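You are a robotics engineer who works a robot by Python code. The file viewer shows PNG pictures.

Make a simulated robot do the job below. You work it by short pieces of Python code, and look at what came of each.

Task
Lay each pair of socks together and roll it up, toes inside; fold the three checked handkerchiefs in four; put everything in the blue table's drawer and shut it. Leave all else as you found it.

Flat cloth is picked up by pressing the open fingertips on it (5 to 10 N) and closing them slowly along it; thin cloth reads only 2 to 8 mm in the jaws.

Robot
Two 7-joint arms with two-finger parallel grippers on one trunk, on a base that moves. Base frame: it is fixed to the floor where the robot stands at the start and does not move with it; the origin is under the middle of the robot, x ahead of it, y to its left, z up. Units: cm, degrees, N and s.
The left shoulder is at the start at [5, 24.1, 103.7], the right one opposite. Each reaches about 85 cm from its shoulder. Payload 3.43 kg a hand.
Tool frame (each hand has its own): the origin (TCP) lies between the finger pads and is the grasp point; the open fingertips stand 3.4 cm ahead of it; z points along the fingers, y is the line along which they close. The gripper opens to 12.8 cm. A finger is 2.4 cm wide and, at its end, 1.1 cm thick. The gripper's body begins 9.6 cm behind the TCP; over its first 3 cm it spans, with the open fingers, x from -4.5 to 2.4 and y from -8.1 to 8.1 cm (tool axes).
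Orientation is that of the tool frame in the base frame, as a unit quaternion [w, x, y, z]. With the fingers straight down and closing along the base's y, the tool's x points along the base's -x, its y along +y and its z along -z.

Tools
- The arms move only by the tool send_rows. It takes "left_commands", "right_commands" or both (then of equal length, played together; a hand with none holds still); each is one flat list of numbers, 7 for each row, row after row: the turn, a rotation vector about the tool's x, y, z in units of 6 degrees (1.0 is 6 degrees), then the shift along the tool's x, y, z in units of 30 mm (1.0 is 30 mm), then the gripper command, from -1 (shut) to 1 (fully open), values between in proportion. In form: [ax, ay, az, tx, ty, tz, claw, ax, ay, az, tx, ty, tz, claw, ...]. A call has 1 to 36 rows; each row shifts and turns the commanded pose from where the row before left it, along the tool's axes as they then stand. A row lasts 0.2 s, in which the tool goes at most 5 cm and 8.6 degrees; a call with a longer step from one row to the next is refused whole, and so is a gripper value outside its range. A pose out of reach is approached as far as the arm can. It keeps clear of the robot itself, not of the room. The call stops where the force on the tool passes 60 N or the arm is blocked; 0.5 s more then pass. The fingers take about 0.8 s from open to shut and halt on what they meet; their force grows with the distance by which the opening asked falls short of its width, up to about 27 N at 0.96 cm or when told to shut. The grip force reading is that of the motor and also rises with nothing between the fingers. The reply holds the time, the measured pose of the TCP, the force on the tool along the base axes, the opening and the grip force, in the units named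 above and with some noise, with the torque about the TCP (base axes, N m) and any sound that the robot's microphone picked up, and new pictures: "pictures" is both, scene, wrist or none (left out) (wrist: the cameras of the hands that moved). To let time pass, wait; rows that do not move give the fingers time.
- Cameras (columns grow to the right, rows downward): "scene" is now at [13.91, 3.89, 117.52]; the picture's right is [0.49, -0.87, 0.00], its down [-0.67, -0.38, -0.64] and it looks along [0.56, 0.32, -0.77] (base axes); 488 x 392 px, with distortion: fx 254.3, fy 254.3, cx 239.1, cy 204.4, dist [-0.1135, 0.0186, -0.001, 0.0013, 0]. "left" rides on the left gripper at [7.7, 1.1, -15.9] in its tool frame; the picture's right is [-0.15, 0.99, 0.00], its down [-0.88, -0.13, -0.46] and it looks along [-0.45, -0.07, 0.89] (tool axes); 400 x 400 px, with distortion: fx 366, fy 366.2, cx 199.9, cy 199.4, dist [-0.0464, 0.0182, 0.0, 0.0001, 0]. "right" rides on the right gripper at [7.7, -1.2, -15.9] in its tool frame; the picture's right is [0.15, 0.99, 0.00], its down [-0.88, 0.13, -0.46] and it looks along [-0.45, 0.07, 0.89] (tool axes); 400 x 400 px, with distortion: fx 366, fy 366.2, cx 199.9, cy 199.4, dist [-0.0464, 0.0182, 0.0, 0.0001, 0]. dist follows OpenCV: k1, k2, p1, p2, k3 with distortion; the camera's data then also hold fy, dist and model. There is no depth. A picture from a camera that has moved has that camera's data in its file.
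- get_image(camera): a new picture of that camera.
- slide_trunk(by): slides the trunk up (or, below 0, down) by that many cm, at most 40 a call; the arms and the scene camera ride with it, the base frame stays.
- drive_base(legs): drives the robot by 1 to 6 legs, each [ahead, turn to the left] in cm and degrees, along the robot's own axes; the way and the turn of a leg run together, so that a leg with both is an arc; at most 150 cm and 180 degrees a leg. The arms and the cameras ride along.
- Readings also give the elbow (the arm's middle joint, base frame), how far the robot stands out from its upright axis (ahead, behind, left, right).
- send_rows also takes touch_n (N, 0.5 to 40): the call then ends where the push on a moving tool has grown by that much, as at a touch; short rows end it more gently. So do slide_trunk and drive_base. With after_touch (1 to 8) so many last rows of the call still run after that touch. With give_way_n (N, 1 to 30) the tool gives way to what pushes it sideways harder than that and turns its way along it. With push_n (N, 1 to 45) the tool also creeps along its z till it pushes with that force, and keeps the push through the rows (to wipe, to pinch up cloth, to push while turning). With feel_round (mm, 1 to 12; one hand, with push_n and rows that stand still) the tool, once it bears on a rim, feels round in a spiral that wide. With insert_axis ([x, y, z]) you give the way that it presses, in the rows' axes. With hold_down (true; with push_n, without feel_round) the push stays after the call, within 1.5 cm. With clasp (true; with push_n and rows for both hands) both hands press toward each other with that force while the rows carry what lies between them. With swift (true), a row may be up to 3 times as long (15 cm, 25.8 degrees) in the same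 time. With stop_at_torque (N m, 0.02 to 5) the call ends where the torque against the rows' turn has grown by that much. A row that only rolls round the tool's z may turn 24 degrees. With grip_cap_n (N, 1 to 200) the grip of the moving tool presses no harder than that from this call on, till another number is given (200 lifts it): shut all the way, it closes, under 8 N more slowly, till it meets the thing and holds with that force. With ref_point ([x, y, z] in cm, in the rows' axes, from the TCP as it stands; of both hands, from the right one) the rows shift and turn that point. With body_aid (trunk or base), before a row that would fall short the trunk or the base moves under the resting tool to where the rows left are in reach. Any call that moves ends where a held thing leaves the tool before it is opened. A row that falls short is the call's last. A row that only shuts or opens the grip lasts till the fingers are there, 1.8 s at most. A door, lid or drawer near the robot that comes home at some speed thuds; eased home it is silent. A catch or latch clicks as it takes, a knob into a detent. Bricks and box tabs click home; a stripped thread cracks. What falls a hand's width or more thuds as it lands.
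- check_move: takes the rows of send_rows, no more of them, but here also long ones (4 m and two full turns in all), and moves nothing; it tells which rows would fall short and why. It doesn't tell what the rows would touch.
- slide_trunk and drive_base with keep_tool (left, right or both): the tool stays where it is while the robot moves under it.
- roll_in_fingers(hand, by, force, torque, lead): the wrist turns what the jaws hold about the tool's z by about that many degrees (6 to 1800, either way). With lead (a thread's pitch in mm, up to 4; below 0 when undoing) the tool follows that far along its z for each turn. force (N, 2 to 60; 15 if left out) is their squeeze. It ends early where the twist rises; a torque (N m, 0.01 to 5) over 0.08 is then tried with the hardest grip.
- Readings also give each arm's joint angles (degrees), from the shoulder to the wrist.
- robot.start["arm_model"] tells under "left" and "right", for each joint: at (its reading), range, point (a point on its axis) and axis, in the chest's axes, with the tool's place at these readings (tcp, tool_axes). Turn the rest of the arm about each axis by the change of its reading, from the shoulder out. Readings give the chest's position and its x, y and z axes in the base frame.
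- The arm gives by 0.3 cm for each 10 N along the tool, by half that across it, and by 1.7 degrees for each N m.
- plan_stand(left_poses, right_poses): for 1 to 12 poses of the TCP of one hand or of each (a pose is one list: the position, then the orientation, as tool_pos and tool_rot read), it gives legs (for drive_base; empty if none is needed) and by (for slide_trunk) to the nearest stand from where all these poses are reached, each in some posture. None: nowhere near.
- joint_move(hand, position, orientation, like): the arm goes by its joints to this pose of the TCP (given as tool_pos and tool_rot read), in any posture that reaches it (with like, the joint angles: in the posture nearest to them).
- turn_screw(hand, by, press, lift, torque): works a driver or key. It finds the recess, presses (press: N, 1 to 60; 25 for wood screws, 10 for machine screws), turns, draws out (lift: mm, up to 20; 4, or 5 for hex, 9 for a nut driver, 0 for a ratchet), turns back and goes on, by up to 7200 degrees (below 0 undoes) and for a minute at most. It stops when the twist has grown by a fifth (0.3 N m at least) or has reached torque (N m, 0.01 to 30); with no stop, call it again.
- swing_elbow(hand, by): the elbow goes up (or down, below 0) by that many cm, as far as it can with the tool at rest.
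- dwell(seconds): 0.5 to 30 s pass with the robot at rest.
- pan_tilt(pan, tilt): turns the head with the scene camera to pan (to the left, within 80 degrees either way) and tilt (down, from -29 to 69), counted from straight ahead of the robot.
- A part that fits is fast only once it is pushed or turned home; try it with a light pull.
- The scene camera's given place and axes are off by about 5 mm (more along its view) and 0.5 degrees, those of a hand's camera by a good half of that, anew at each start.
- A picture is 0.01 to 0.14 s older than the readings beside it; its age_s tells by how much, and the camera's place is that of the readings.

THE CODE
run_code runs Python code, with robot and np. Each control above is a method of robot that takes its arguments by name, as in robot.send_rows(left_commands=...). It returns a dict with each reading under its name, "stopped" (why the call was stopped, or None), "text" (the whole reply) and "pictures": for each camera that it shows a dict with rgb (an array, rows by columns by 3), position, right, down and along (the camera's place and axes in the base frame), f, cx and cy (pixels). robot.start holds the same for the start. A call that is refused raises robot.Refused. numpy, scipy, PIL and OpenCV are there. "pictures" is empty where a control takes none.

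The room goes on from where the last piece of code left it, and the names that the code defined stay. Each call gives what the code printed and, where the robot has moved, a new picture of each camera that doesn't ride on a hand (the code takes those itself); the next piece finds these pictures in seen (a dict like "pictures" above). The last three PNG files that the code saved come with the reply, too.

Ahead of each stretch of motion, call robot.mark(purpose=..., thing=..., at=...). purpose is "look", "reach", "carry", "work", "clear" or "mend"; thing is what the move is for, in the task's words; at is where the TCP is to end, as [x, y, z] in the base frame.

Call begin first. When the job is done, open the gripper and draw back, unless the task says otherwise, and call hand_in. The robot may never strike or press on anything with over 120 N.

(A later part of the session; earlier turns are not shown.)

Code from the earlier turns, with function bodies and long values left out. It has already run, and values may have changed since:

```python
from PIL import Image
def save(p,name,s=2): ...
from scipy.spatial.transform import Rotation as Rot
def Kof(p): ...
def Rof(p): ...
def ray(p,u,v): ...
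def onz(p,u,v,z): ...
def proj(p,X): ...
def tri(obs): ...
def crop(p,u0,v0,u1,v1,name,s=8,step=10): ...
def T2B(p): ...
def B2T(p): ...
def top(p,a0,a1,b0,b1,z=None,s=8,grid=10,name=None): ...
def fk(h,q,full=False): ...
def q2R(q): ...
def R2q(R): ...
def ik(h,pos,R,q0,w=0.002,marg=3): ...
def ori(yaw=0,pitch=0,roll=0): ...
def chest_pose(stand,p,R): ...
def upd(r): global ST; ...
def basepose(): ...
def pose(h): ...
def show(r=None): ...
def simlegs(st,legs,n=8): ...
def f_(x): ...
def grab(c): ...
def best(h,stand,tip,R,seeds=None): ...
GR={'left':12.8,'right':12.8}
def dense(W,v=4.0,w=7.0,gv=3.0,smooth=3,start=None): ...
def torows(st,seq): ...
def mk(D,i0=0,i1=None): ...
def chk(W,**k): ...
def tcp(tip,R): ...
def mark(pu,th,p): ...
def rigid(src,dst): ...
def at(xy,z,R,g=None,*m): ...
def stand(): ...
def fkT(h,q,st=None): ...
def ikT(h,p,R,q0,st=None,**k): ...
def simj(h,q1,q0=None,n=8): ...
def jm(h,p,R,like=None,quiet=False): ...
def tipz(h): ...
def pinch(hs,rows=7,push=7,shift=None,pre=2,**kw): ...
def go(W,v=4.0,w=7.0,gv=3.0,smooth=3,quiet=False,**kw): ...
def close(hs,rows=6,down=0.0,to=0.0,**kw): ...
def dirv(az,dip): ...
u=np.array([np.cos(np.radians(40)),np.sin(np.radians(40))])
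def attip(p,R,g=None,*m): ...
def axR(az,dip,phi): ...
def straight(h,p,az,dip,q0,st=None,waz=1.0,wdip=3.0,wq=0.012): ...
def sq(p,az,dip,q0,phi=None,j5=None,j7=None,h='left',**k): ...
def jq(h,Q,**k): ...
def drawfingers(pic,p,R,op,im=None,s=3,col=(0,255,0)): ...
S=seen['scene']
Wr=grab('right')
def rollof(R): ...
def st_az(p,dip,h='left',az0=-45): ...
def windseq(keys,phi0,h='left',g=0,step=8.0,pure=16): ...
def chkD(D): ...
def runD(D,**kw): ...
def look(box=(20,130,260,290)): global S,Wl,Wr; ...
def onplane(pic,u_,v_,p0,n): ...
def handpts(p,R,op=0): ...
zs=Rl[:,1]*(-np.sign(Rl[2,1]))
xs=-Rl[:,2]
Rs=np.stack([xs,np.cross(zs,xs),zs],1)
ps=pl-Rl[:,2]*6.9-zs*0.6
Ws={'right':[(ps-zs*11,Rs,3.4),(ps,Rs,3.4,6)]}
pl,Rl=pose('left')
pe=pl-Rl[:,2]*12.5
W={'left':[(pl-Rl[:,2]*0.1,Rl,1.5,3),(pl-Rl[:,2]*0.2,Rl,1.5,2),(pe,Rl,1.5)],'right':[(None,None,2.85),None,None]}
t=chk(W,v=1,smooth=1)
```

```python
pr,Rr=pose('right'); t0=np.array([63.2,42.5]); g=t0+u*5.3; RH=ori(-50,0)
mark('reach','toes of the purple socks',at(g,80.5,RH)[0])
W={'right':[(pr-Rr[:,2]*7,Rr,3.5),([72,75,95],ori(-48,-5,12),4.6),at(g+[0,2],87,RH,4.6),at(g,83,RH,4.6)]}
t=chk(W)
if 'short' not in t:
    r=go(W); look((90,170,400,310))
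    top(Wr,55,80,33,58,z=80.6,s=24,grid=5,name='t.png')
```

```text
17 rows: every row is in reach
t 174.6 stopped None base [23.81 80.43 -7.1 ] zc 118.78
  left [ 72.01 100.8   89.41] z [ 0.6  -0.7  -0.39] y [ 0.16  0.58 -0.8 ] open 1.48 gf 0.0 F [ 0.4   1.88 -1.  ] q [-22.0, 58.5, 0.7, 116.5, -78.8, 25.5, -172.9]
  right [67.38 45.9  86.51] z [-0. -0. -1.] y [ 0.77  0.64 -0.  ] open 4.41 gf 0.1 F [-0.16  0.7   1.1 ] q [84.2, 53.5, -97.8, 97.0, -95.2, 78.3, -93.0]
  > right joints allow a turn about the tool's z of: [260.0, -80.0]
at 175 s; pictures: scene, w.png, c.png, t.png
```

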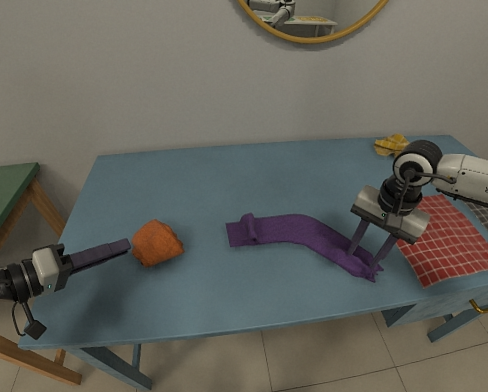

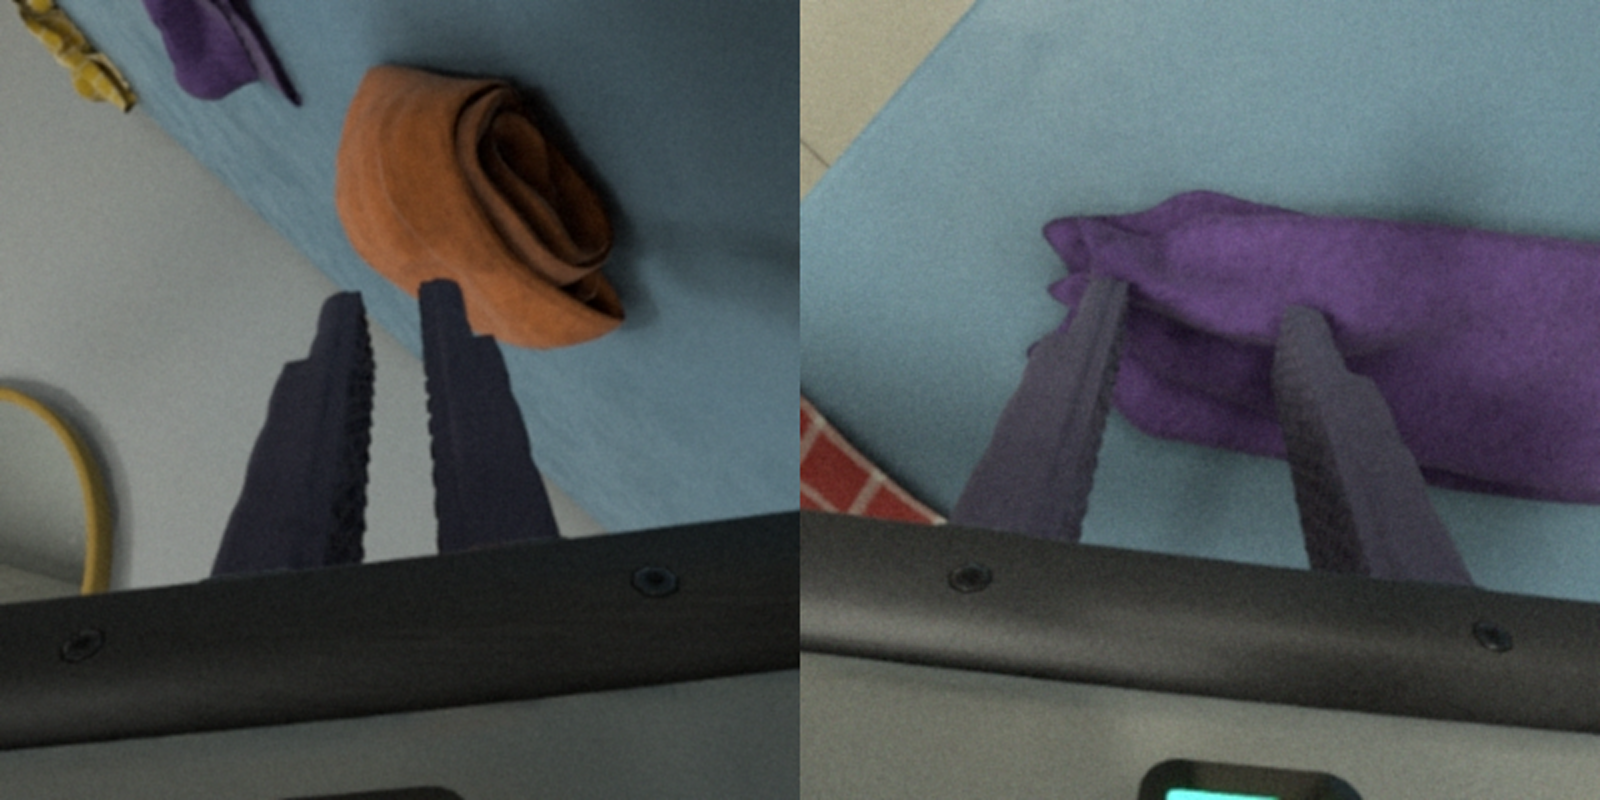

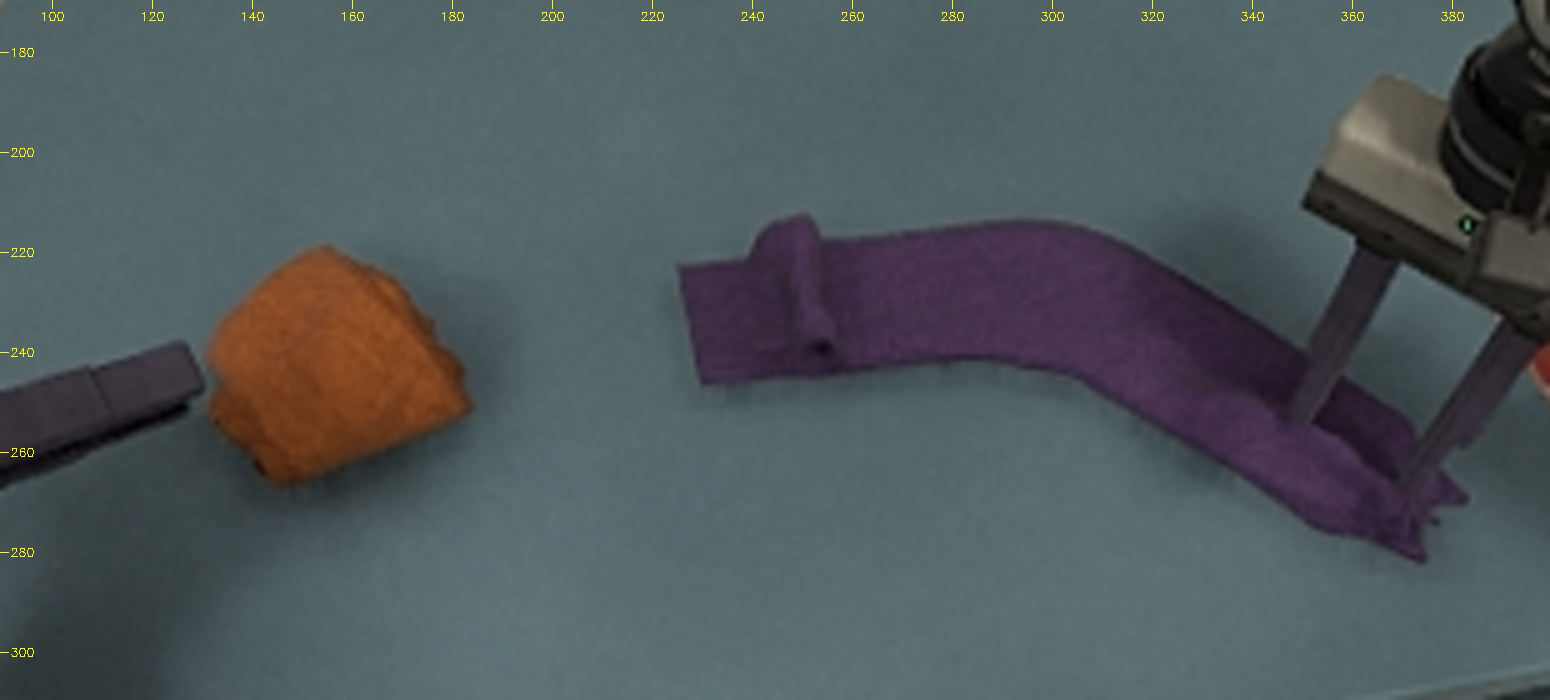

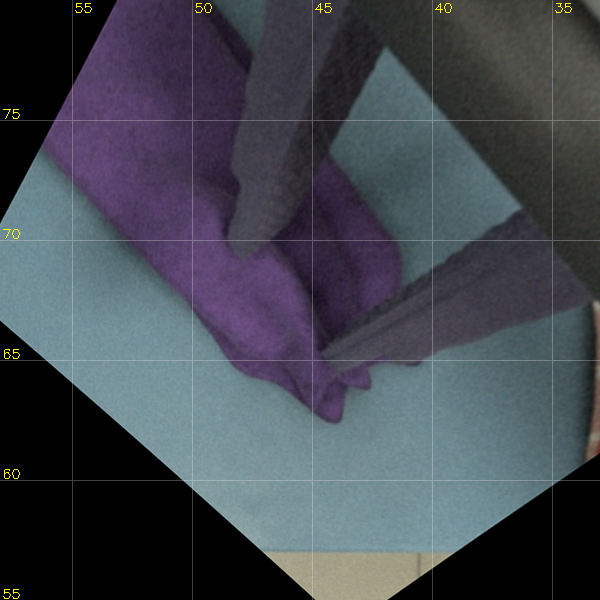

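```python
g=g+[0.2,-0.1]
r=go({'right':[at(g,79.9,RH,None,7)]},smooth=1,touch_n=6); z=tipz('right'); print(z)
if z<81.4:
    r=go({'right':[at(g,z-0.19,RH,4.6,1),at(g+u*1.0,z-0.19,RH,0,8),at(g+u*1.0,z-0.19,RH,0,1)]},smooth=1,pictures='wrist')
    save(r['pictures']['right'],'w.png',2)
```

```text
t 176.7 stopped stopped in row 7 (right hand): the force on the tool changed by as much as was asked; the commanded pose now lies on the row's line, as far along as the tool got base [23.81 80.43 -7.1 ] zc 118.77
  left [ 71.99 100.82  89.43] z [ 0.6  -0.7  -0.39] y [ 0.16  0.58 -0.8 ] open 1.48 gf 0.2 F [ 0.17  1.01 -2.7 ] q [-22.0, 58.6, 0.7, 116.5, -78.8, 25.5, -172.9]
  right [67.46 45.89 83.91] z [ 0. -0. -1.] y [ 0.77  0.64 -0.  ] open 4.41 gf 0.0 F [-0.17  0.39  2.5 ] q [81.3, 52.5, -98.5, 95.2, -97.0, 75.3, -93.2]
  > right joints allow a turn about the tool's z of: [260.0, -70.0]
  > stopped in row 7 (right hand): the force on the tool changed by as much as was asked; the commanded pose now lies on the row's line, as far along as the tool got
80.50757645123788
t 178.8 stopped None base [23.81 80.43 -7.1 ] zc 118.78
  left [ 71.98 100.81  89.43] z [ 0.6  -0.7  -0.39] y [ 0.16  0.58 -0.8 ] open 1.48 gf 0.1 F [ 0.11  1.13 -2.6 ] q [-22.0, 58.6, 0.7, 116.5, -78.8, 25.5, -172.9]
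  right [68.15 46.33 83.88] z [ 0.  0. -1.] y [0.76 0.65 0.  ] open 0.9 gf 6.2 F [-1.18 -1.69  5.3 ] q [81.1, 51.3, -98.2, 93.8, -96.8, 75.2, -93.7]
  > right joints allow a turn about the tool's z of: [260.0, -70.0]
at 179 s; pictures: scene, w.png
```

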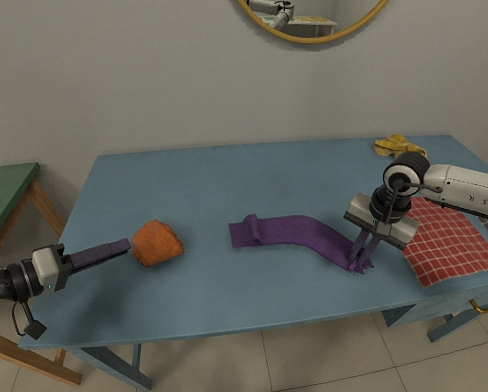

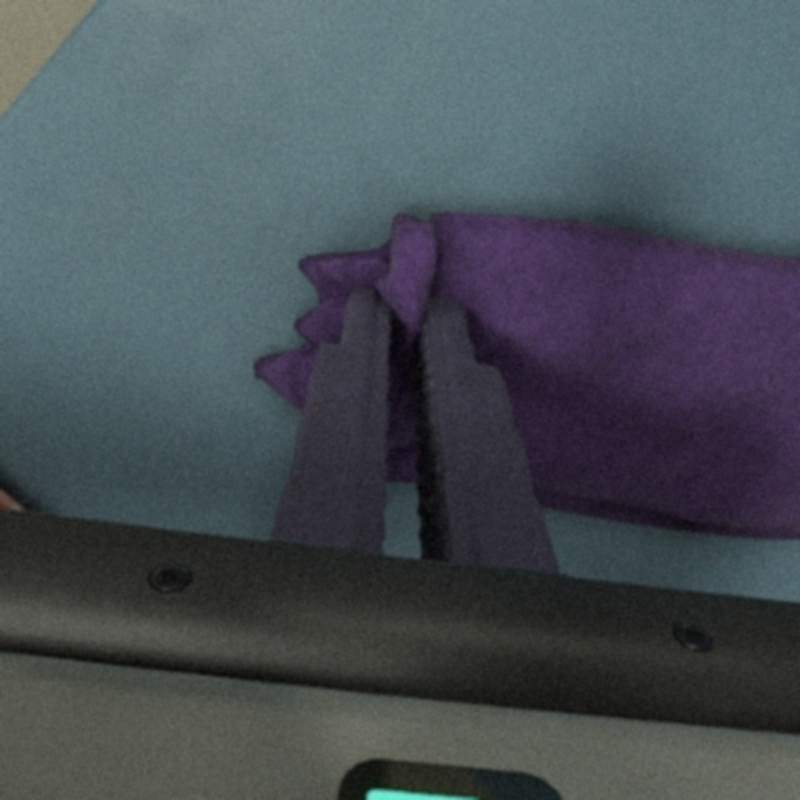

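```python
gp=pose('right')[0][:2]; hp=np.array([78.2,53.6])
azc,dc,rl=st_az([*hp,93.3],7,az0=-60); print(azc,dc,rl)
RH2=ori(azc,0,10); Rc=axR(azc,7,0); uc=np.array([-np.sin(np.radians(azc)),np.cos(np.radians(azc)),0])
pc=np.array([*hp,93.3])+Rc[:,2]*0.6
Wlift={'right':[attip([*(gp+u*1.5),85],ori(-52,0,2)),attip([*(gp+(hp-gp)*.58),92],ori((azc-50)/2,0,6)),attip([*hp,95.3],RH2)]}
t=chk(Wlift,v=2.5)
ppre=pc-Rc[:,2]*10.5+[0,0,0.5]
D=windseq([([71,97,97],16,400),([72,80,98],12,200),(ppre,9,0)],480,step=20,g=5.6); t2=chkD(D)
print(min(handpts(p,R,5.6)[:,2].min() for p,R,_ in D['left'][1]))
print([round(float(np.degrees(Rot.from_matrix(a[1].T@b[1]).magnitude()))) for a,b in zip([D['left'][0]]+D['left'][1],D['left'][1])])
```

```text
-68.43165582838883 6.993636600590784 125.28009726895189
10 rows: every row is in reach
  key [71. 97. 97.] -48.1 16.0 rl 116 400
  key [72. 80. 98.] -67.0 12.0 rl 114 200
  key [74.59 62.74 95.01] -73.3 9.0 rl 118 0
27 27 every row is in reach
85.91181764100016
[16, 16, 16, 16, 16, 18, 18, 18, 18, 18, 18, 18, 18, 18, 18, 18, 18, 18, 18, 18, 18, 18, 18, 18, 18, 18, 18]
at 179 s; pictures: scene
```

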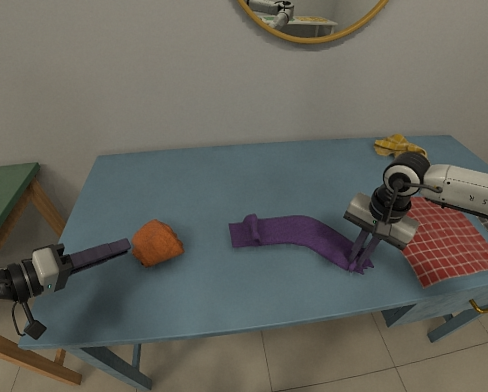

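```python
DR=dense(Wlift,v=1.6); sR=DR['right'][1]; sL=D['left'][1]+[D['left'][1][-1]]
sR=sR+[sR[-1]]*(len(sL)-len(sR))
DD={'left':(D['left'][0],sL),'right':(DR['right'][0],sR)}
t=robot.check_move(**mk(DD))['text']; print(t)
if 'short' not in t:
    mark('reach','toes of the purple socks',pc)
    r=runD(DD,swift=True); GR['left']=5.6
    S=grab('scene');Wl=grab('left');Wr=grab('right')
    pc2=pc+uc*0.2
    Image.fromarray(np.hstack([drawfingers(Wl,pc2,Rc,5.6,s=2),drawfingers(Wr,pc2,Rc,5.6,s=2)])).save('w.png')
    Image.fromarray(drawfingers(S,pc2,Rc,5.6,s=5)[600:1400,1100:2100]).save('s.png')
```

```text
every row is in reach
t 185.3 stopped None base [23.81 80.43 -7.1 ] zc 118.82
  left [74.66 62.71 94.92] z [ 0.28 -0.95 -0.16] y [-0.96 -0.29  0.01] open 5.6 gf 0.1 F [-0.3   3.12 -3.4 ] q [37.6, 19.9, -56.1, 92.1, 78.5, -21.9, 143.3]
  right [77.78 53.42 98.4 ] z [ 0.16  0.06 -0.99] y [0.92 0.36 0.17] open 0.81 gf 3.6 F [-1.01  0.71 -0.6 ] q [92.5, 38.4, -88.7, 83.2, -91.1, 83.8, -73.9]
  > left joints allow a turn about the tool's z of: [360.0, -40.0]
  > right joints allow a turn about the tool's z of: [240.0, -90.0]
at 185 s; pictures: scene, w.png, s.png
```

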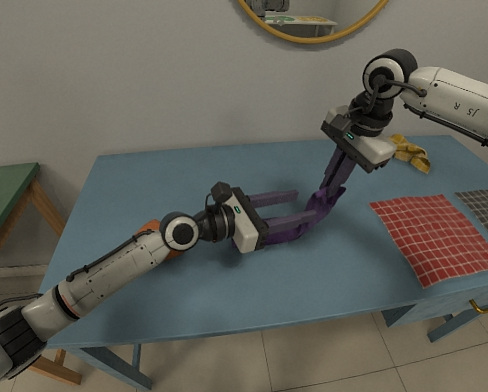

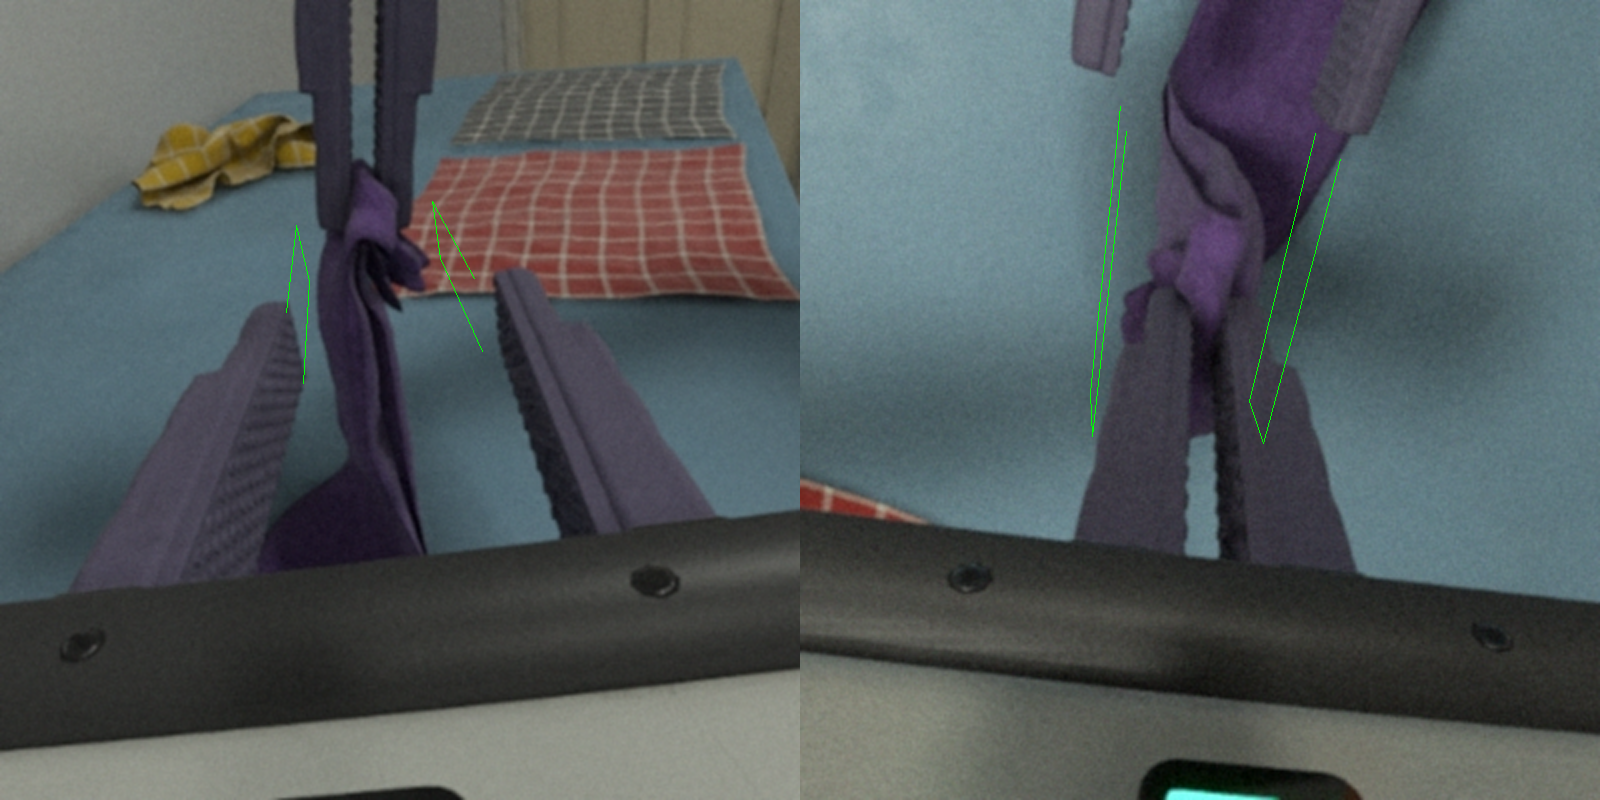

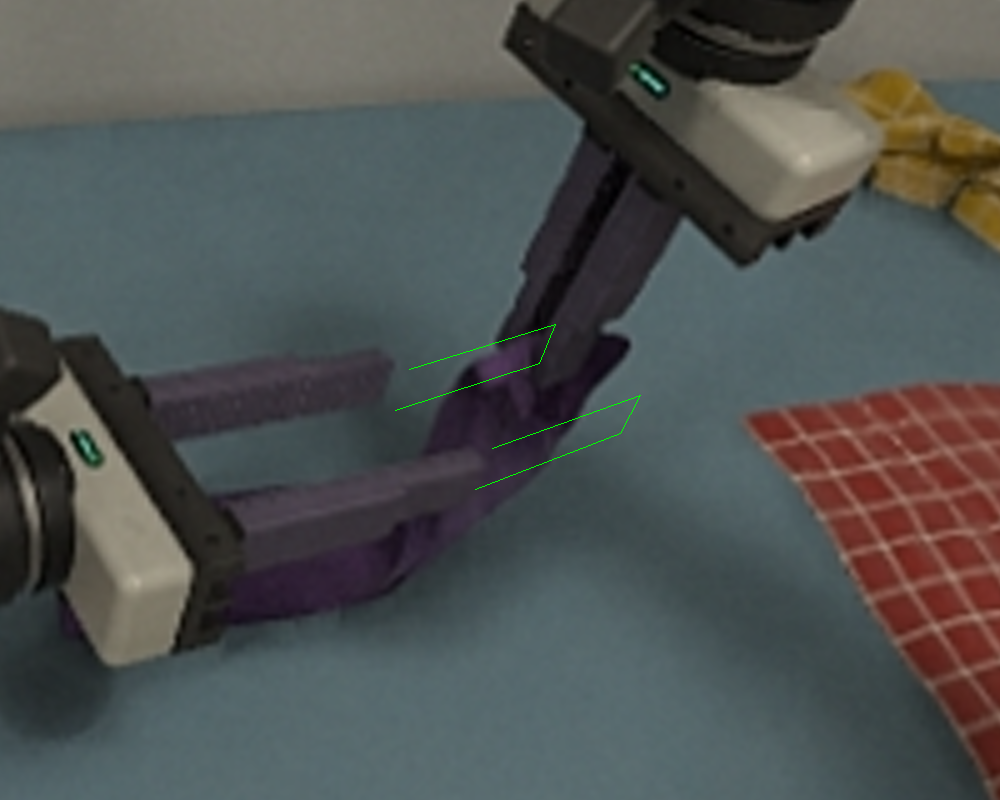

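```python
pc2=pc+uc*0.2+[0,0,-0.2]+Rc[:,2]*0.3
r=go({'left':[(pc2-Rc[:,2]*8,Rc,5.6),(pc2,Rc,5.6),(pc2+uc*0.3,Rc,0,5),(None,None,0,1)]},v=2,pictures='both'); look((200,110,420,290))
```

```text
t 194.3 stopped None base [23.81 80.43 -7.1 ] zc 118.78
  left [78.83 52.87 93.01] z [ 0.37 -0.92 -0.11] y [-0.93 -0.37 -0.01] open 0.81 gf 11.9 F [-5.    1.49 -1.9 ] q [43.4, 1.0, -60.3, 66.5, 88.0, -11.5, 128.3]
  right [77.89 53.43 98.4 ] z [ 0.16  0.06 -0.98] y [0.92 0.36 0.17] open 0.81 gf 4.5 F [ 1.87  1.53 -0.4 ] q [92.5, 38.4, -88.6, 83.3, -91.2, 83.5, -73.8]
  > left joints allow a turn about the tool's z of: [300.0, -40.0]
at 194 s; pictures: scene, w.png, c.png
```

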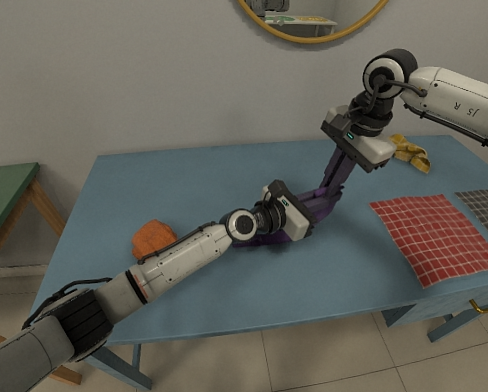

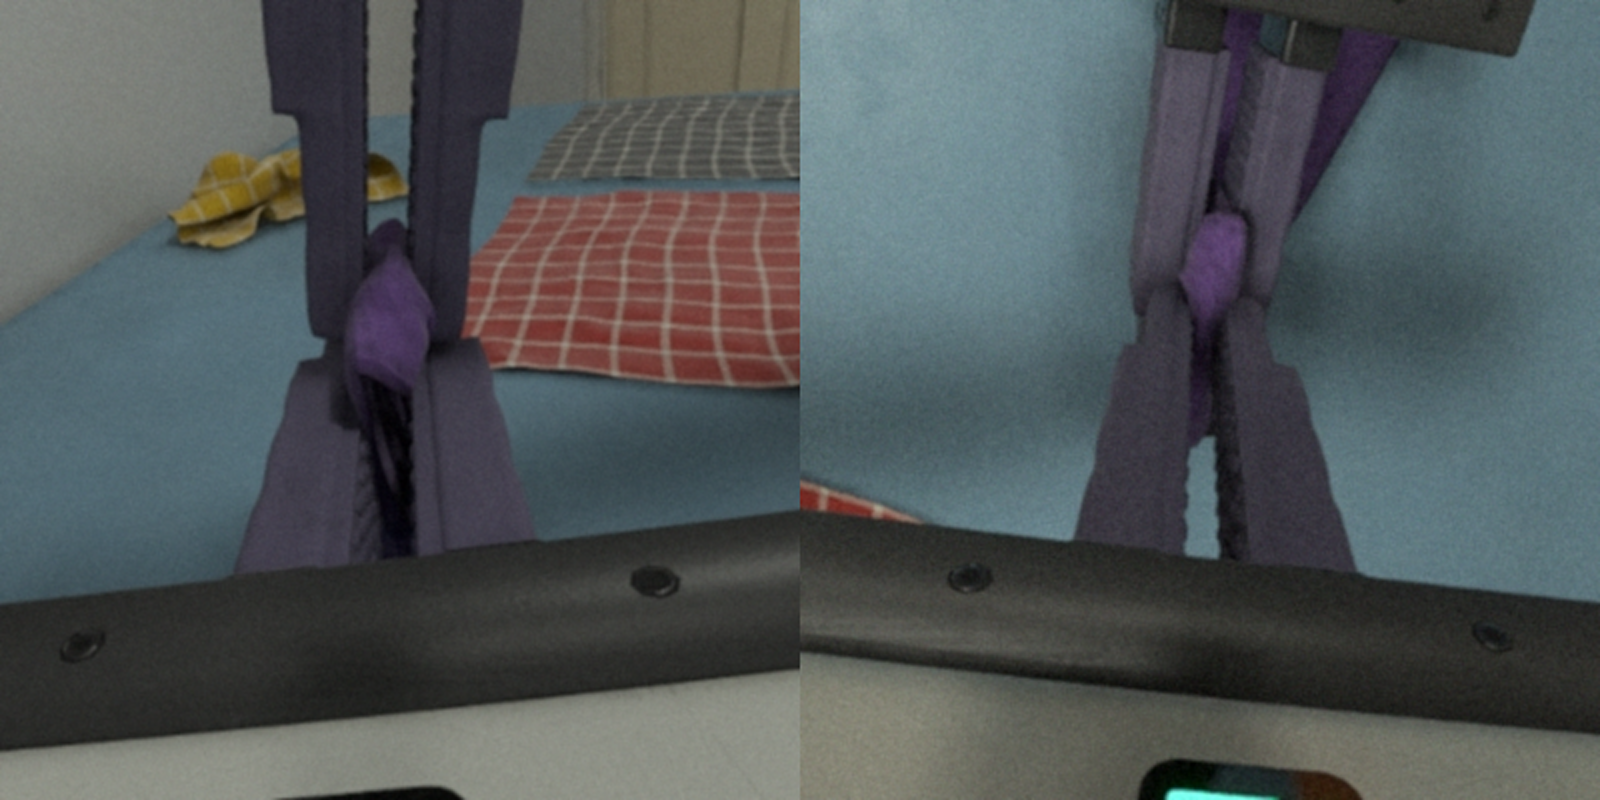

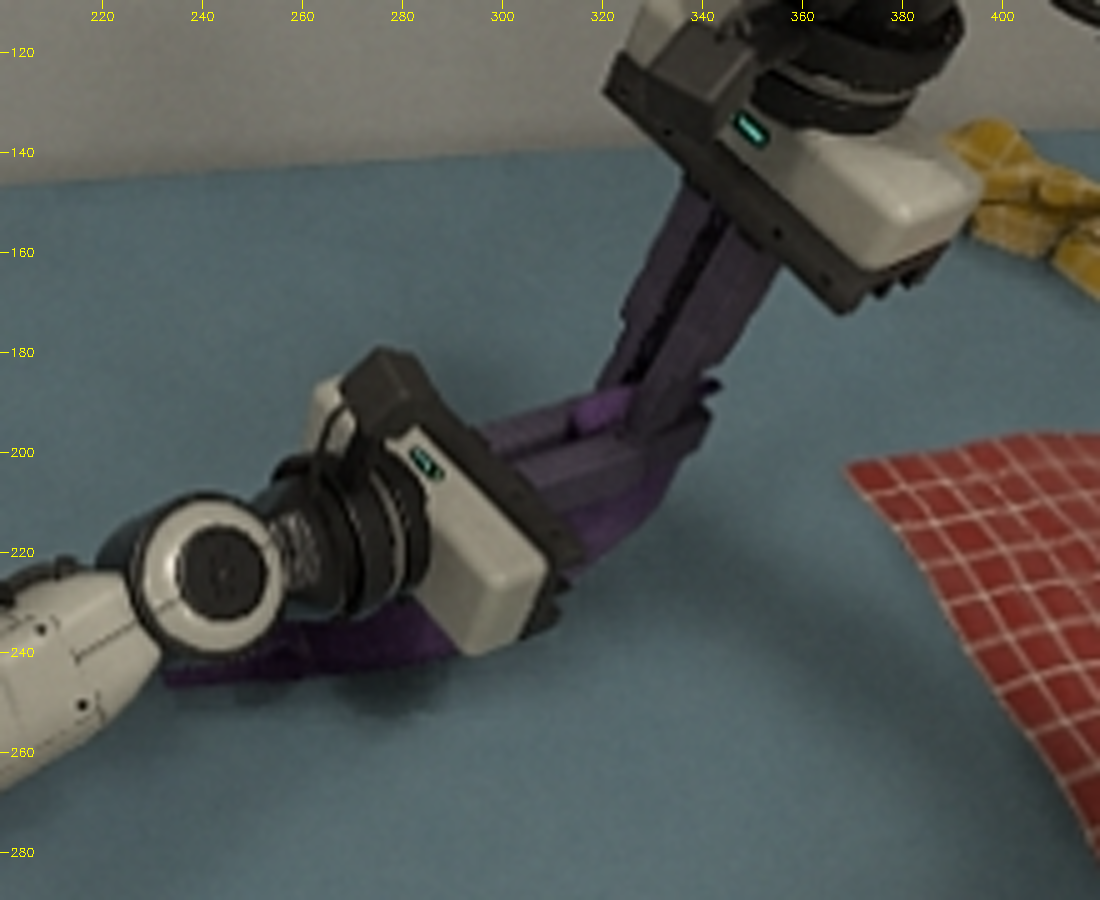

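```python
pr,Rr=pose('right')
mark('clear','toes of the purple socks',[72,38,104])
go({'right':[(pr,Rr,2.6,3),(pr-Rr[:,2]*5,Rr,3.5),([71,38,104],ori(-45,-15,25),3.6)]},v=3,quiet=True)
D=windseq([([78.8,53.5,93.8],9,40),(None,None,160),([79.5,56,99],17,230),([80,58,97],27,320),(None,None,490)],0); t=chkD(D)
if 'short' not in t:
    mark('work','purple socks',[80,58,97])
    D=windseq([([78.8,53.5,93.8],9,40),(None,None,160),([79.5,56,99],17,230),([80,58,97],27,320)],0); r=runD(D); look((200,110,420,290))
```

```text
key [78.8 53.5 93.8] -69.3 9.0 rl 119 40
  key [79.5 56.  99. ] -72.9 17.0 rl 93 230
  key [80. 58. 97.] -71.3 27.0 rl 77 320
46 36 every row is in reach
  key [78.8 53.5 93.8] -69.3 9.0 rl 119 40
  key [79.5 56.  99. ] -72.9 17.0 rl 93 230
  key [80. 58. 97.] -71.3 27.0 rl 77 320
t 209.9 stopped None base [23.81 80.43 -7.1 ] zc 118.8
  left [79.94 57.98 96.98] z [ 0.29 -0.84 -0.46] y [-0.63 -0.53  0.57] open 0.78 gf 10.4 F [ 0.24  1.73 -2.2 ] q [97.0, 8.1, -121.6, 78.5, -27.5, -1.1, -8.2]
  right [ 70.85  37.98 103.95] z [ 0.13  0.47 -0.87] y [0.72 0.56 0.41] open 3.62 gf 0.1 F [-0.2  2.  -0.2] q [88.8, 63.4, -77.2, 74.2, -66.5, 90.8, -125.5]
  > left joints allow a turn about the tool's z of: [230.0, -350.0]
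at 211 s; pictures: scene, w.png, c.png
```

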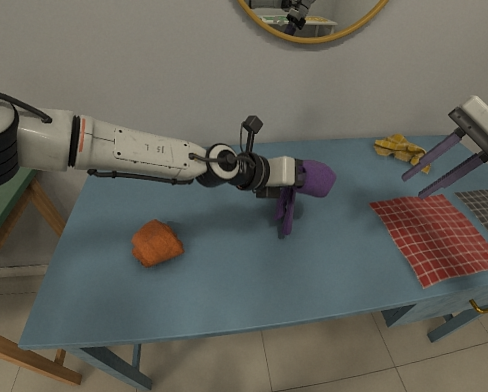

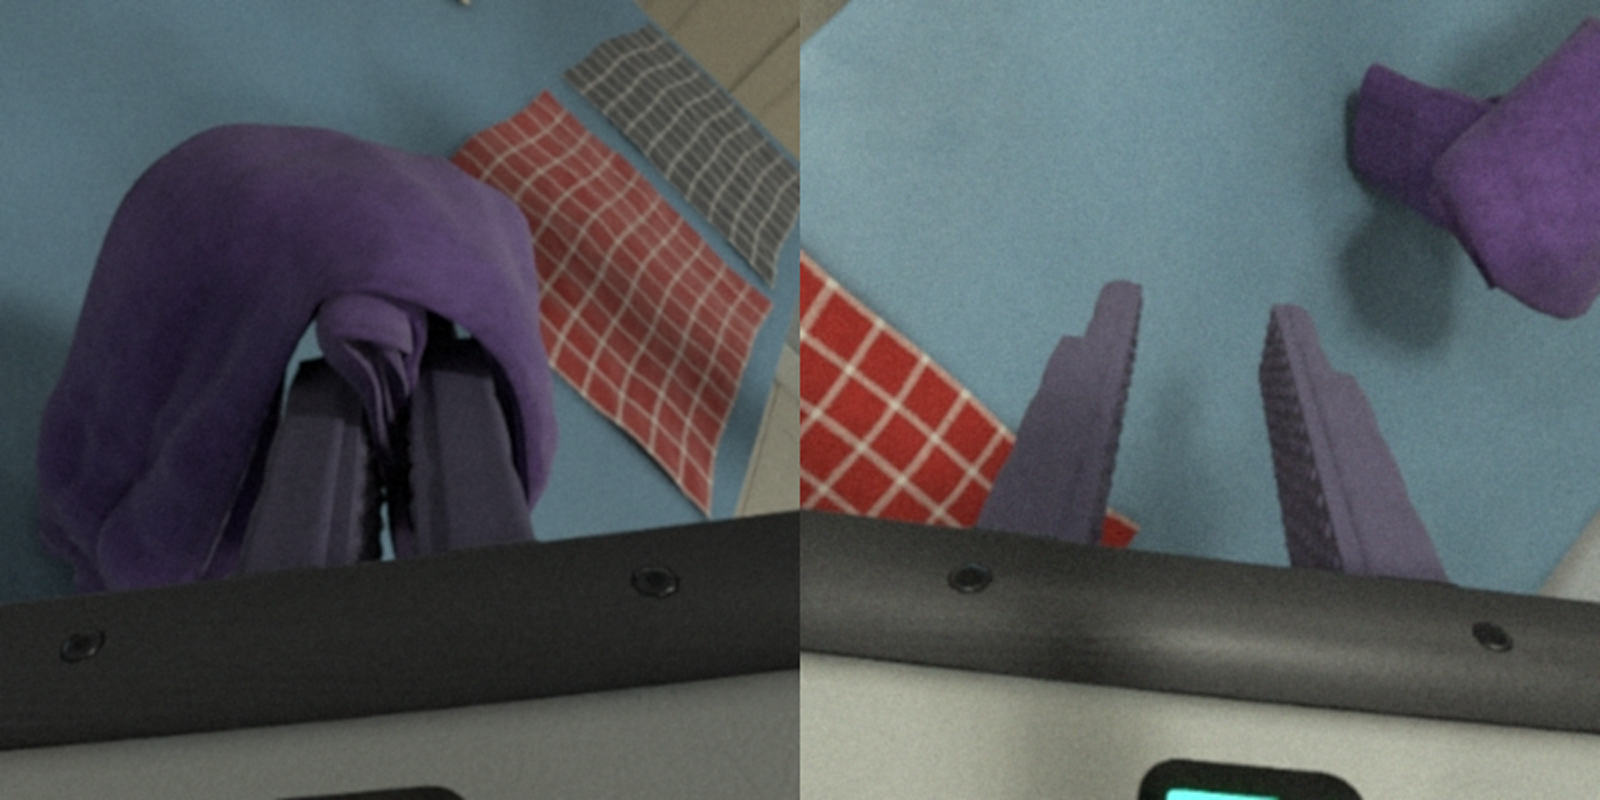

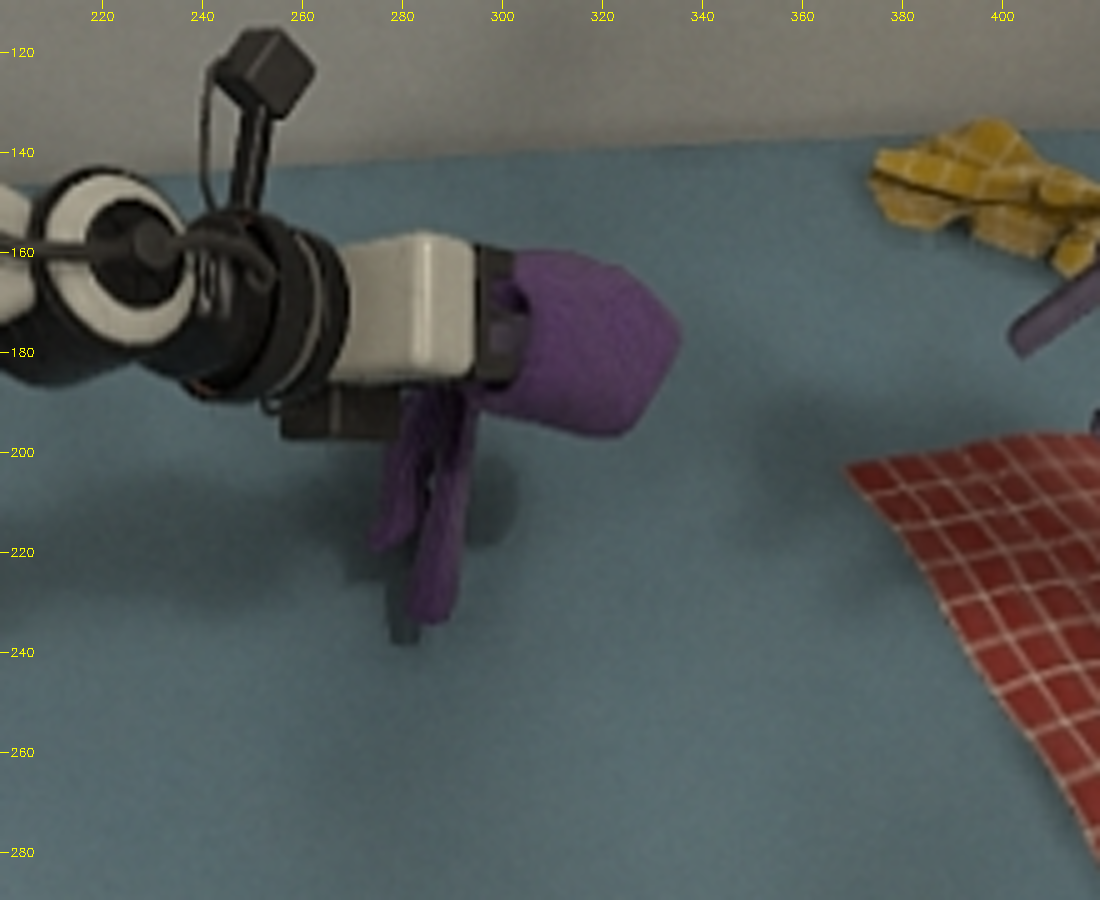

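```python
D=windseq([(None,None,370),([77,61,96.5],25,425)],320,pure=12); t=chkD(D)
if 'short' not in t: r=runD(D); look((200,110,420,290))
```

```text
key [77.  61.  96.5] -75.1 25.0 rl 86 425
12 12 every row is in reach
t 213.7 stopped None base [23.81 80.43 -7.1 ] zc 118.78
  left [76.98 60.99 96.53] z [ 0.23 -0.88 -0.42] y [-0.51  0.26 -0.82] open 0.78 gf 11.3 F [-0.33  1.09 -2.  ] q [100.7, 12.4, -128.6, 87.6, -80.1, -10.1, -60.7]
  right [ 70.85  37.97 103.99] z [ 0.13  0.47 -0.87] y [0.72 0.56 0.41] open 3.62 gf 0.0 F [-0.82  0.1   0.  ] q [88.9, 63.4, -77.2, 74.2, -66.5, 90.8, -125.4]
  > left joints allow a turn about the tool's z of: [120.0, -360.0]
at 214 s; pictures: scene, w.png, c.png
```

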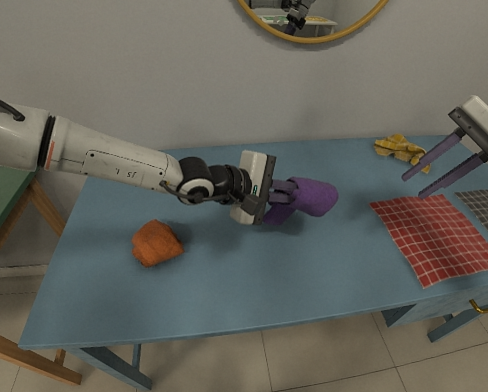

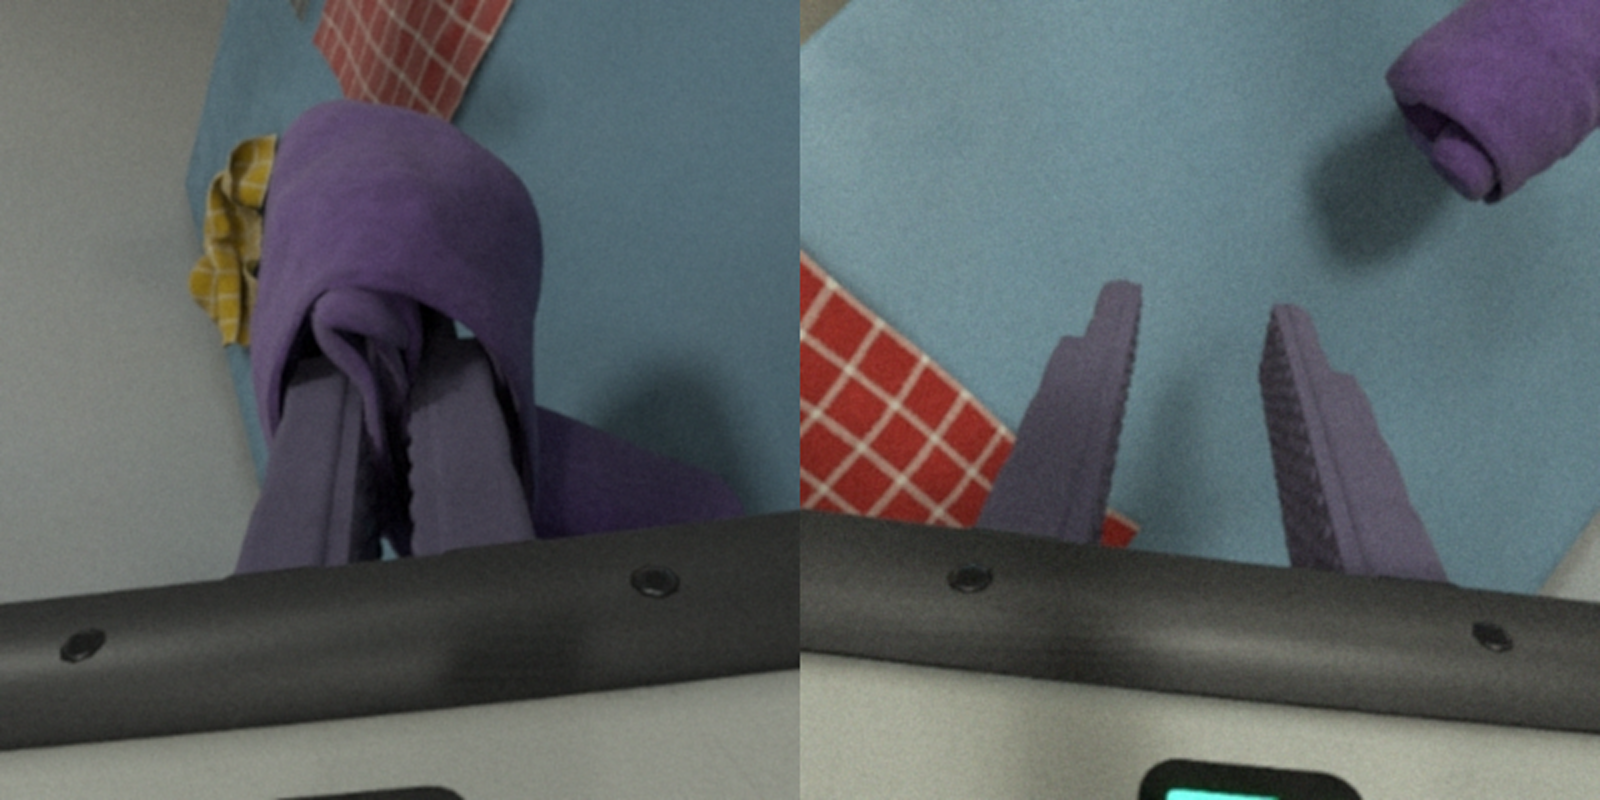

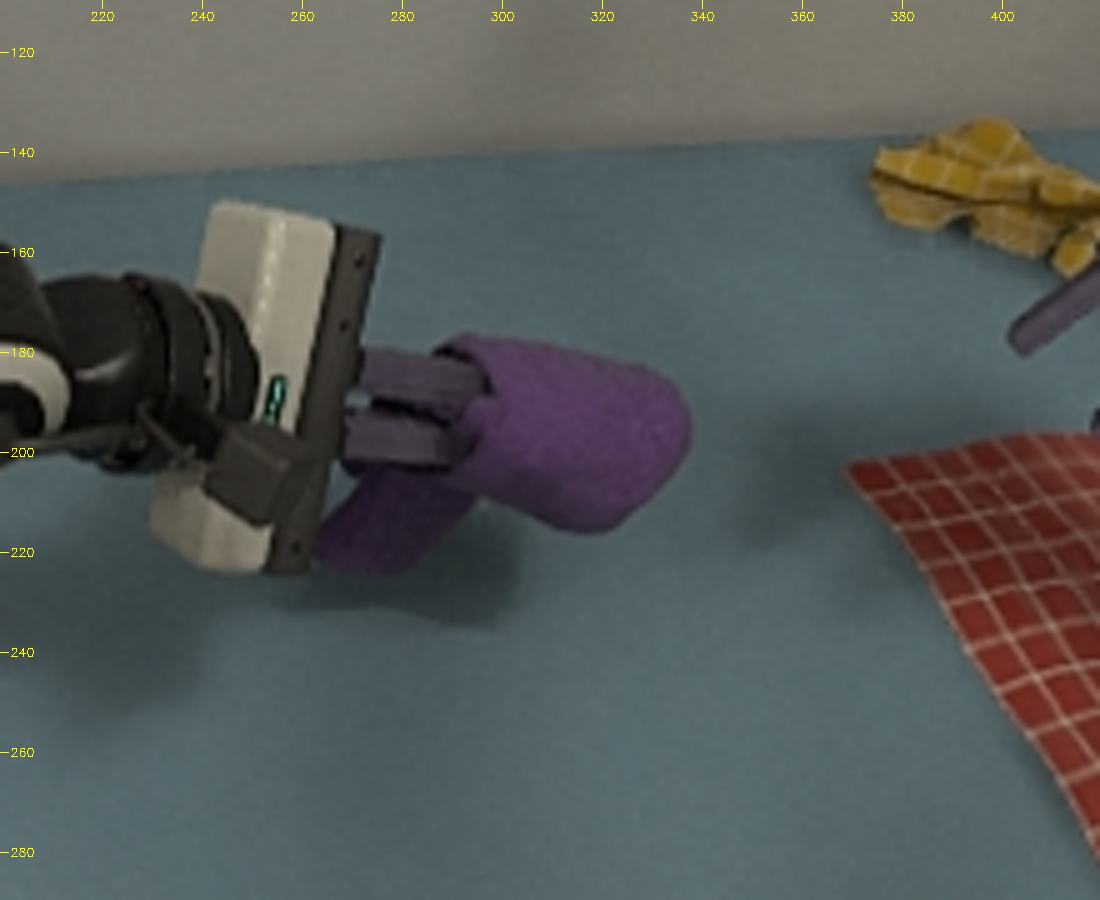

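```python
p,R=pose('left'); az,dip,ph=rollof(R); A=axR(az,dip,0)
for nm,(a,b),off in [('cuff inner corner',(262,220),-1.5),('cuff outer',(279,224),-1.5),('tail top inner',(276,205),-1.5),('tail top outer',(295,209),-1.5),('dark bit',(269,203),0),('top wrap edge',(286,180),-1.5),('wrap edge',(293,190),1.5),('outer end',(338,195),1)]:
    X=onplane(S,a,b,p+A[:,1]*off,A[:,1]); print(nm,X,A.T@(X-p))
for zz in (-2,-4,-6,-8):
    print(zz,proj(Wl,T2B(p+A@np.array([-4,-1.5,zz])))*2,proj(Wl,T2B(p+A@np.array([-9,-1.5,zz])))*2)
crop(S,250,165,345,235,'c.png',s=12)
```

```text
cuff inner corner [76.49 68.71 90.4 ] [-8.76 -1.5  -4.29]
cuff outer [77.71 64.08 86.91] [-9.9  -1.5   1.52]
tail top inner [77.29 65.67 94.  ] [-4.17 -1.5  -2.96]
tail top outer [78.69 60.42 90.62] [-4.94 -1.5   3.39]
dark bit [75.14 67.95 97.01] [-2.6  -0.   -6.73]
top wrap edge [ 77.69  64.19 100.59] [ 2.45 -1.5  -4.35]
wrap edge [ 74.76  63.52 100.4 ] [ 2.23  1.5  -4.37]
outer end [78.71 50.57 93.95] [ 2.1   1.   10.63]
-2 [[548.08 518.12]] [[735.8  565.62]]
-4 [[564.74 574.94]] [[771.65 624.59]]
-6 [[585.56 646.16]] [[815.98 697.64]]
-8 [[612.26 737.89]] [[872.45 790.64]]
at 214 s; pictures: c.png
```

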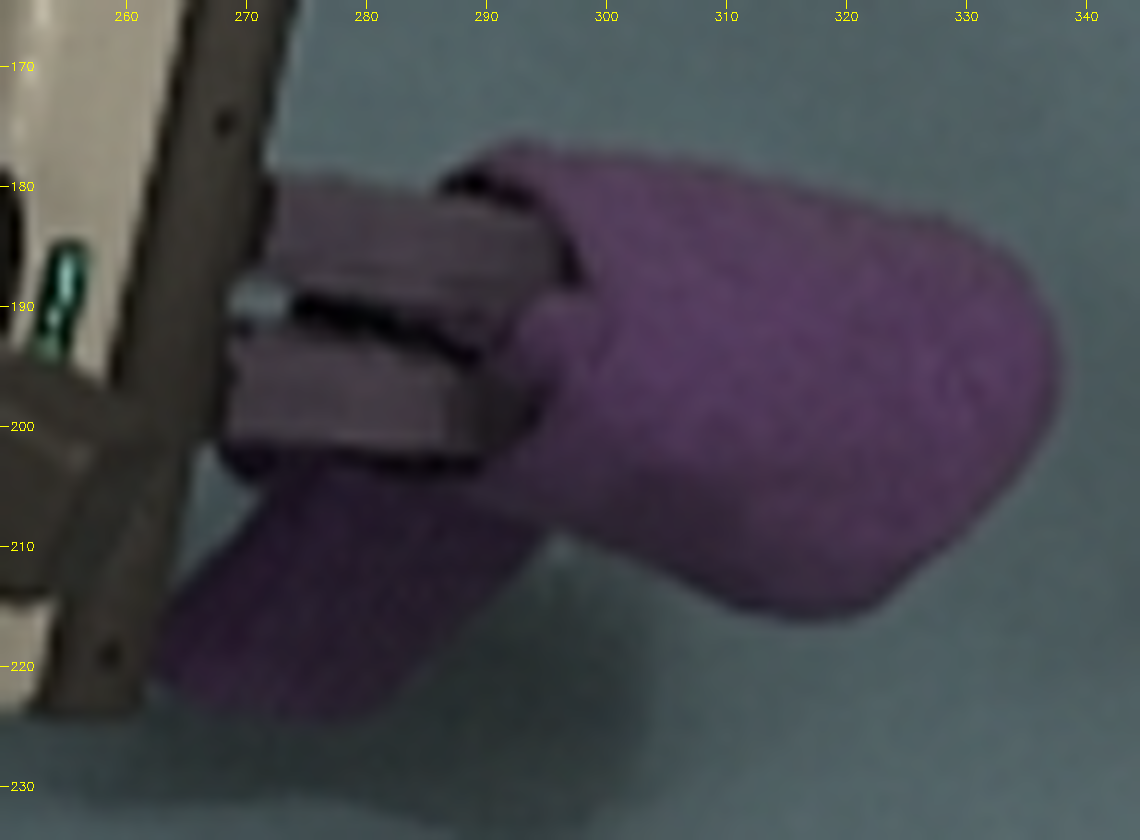

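```python
D=windseq([([72.5,64,92.5],23.5,445),([76.5,66,86.5],23.5,462),([79.5,67.5,84.5],23.5,468)],425,step=6); t=chkD(D)
pe,Re,_=D['left'][1][-1]; print('lowest',handpts(pe,Re)[:,2].min(), pe-Re[:,2]*23.6)
if 'short' not in t and handpts(pe,Re)[:,2].min()>80.7:
    mark('work','purple socks',pe); r=runD(D); look((120,140,340,320))
    pl,Rl=pose('left')
    zs=Rl[:,1]*(-np.sign(Rl[2,1])); xs=-Rl[:,2]; Rs=np.stack([xs,np.cross(zs,xs),zs],1); ps=pl-Rl[:,2]*6.9-zs*0.6
    Image.fromarray(drawfingers(S,ps,Rs,3.4,s=6)[1100:1700,1100:1900]).save('s.png')
```

```text
key [72.5 64.  92.5] -79.2 23.5 rl 100 445
  key [76.5 66.  86.5] -72.3 23.5 rl 108 462
  key [79.5 67.5 84.5] -67.5 23.5 rl 110 468
10 10 every row is in reach
lowest 81.19419557020709 [71.23 87.5  93.91]
t 216.7 stopped None base [23.81 80.43 -7.1 ] zc 118.77
  left [79.46 67.49 84.54] z [ 0.35 -0.85 -0.4 ] y [ 0.14  0.46 -0.88] open 0.78 gf 10.6 F [-1.31  1.89 -1.9 ] q [81.3, 19.4, -126.1, 80.7, -77.6, -16.8, -120.6]
  right [ 70.83  37.98 103.97] z [ 0.13  0.47 -0.87] y [0.72 0.56 0.41] open 3.62 gf 0.1 F [-0.34  0.24  0.2 ] q [90.3, 63.6, -79.3, 74.2, -65.6, 90.2, -125.7]
  > left joints allow a turn about the tool's z of: [60.0, -360.0]
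at 218 s; pictures: scene, w.png, c.png, s.png
```

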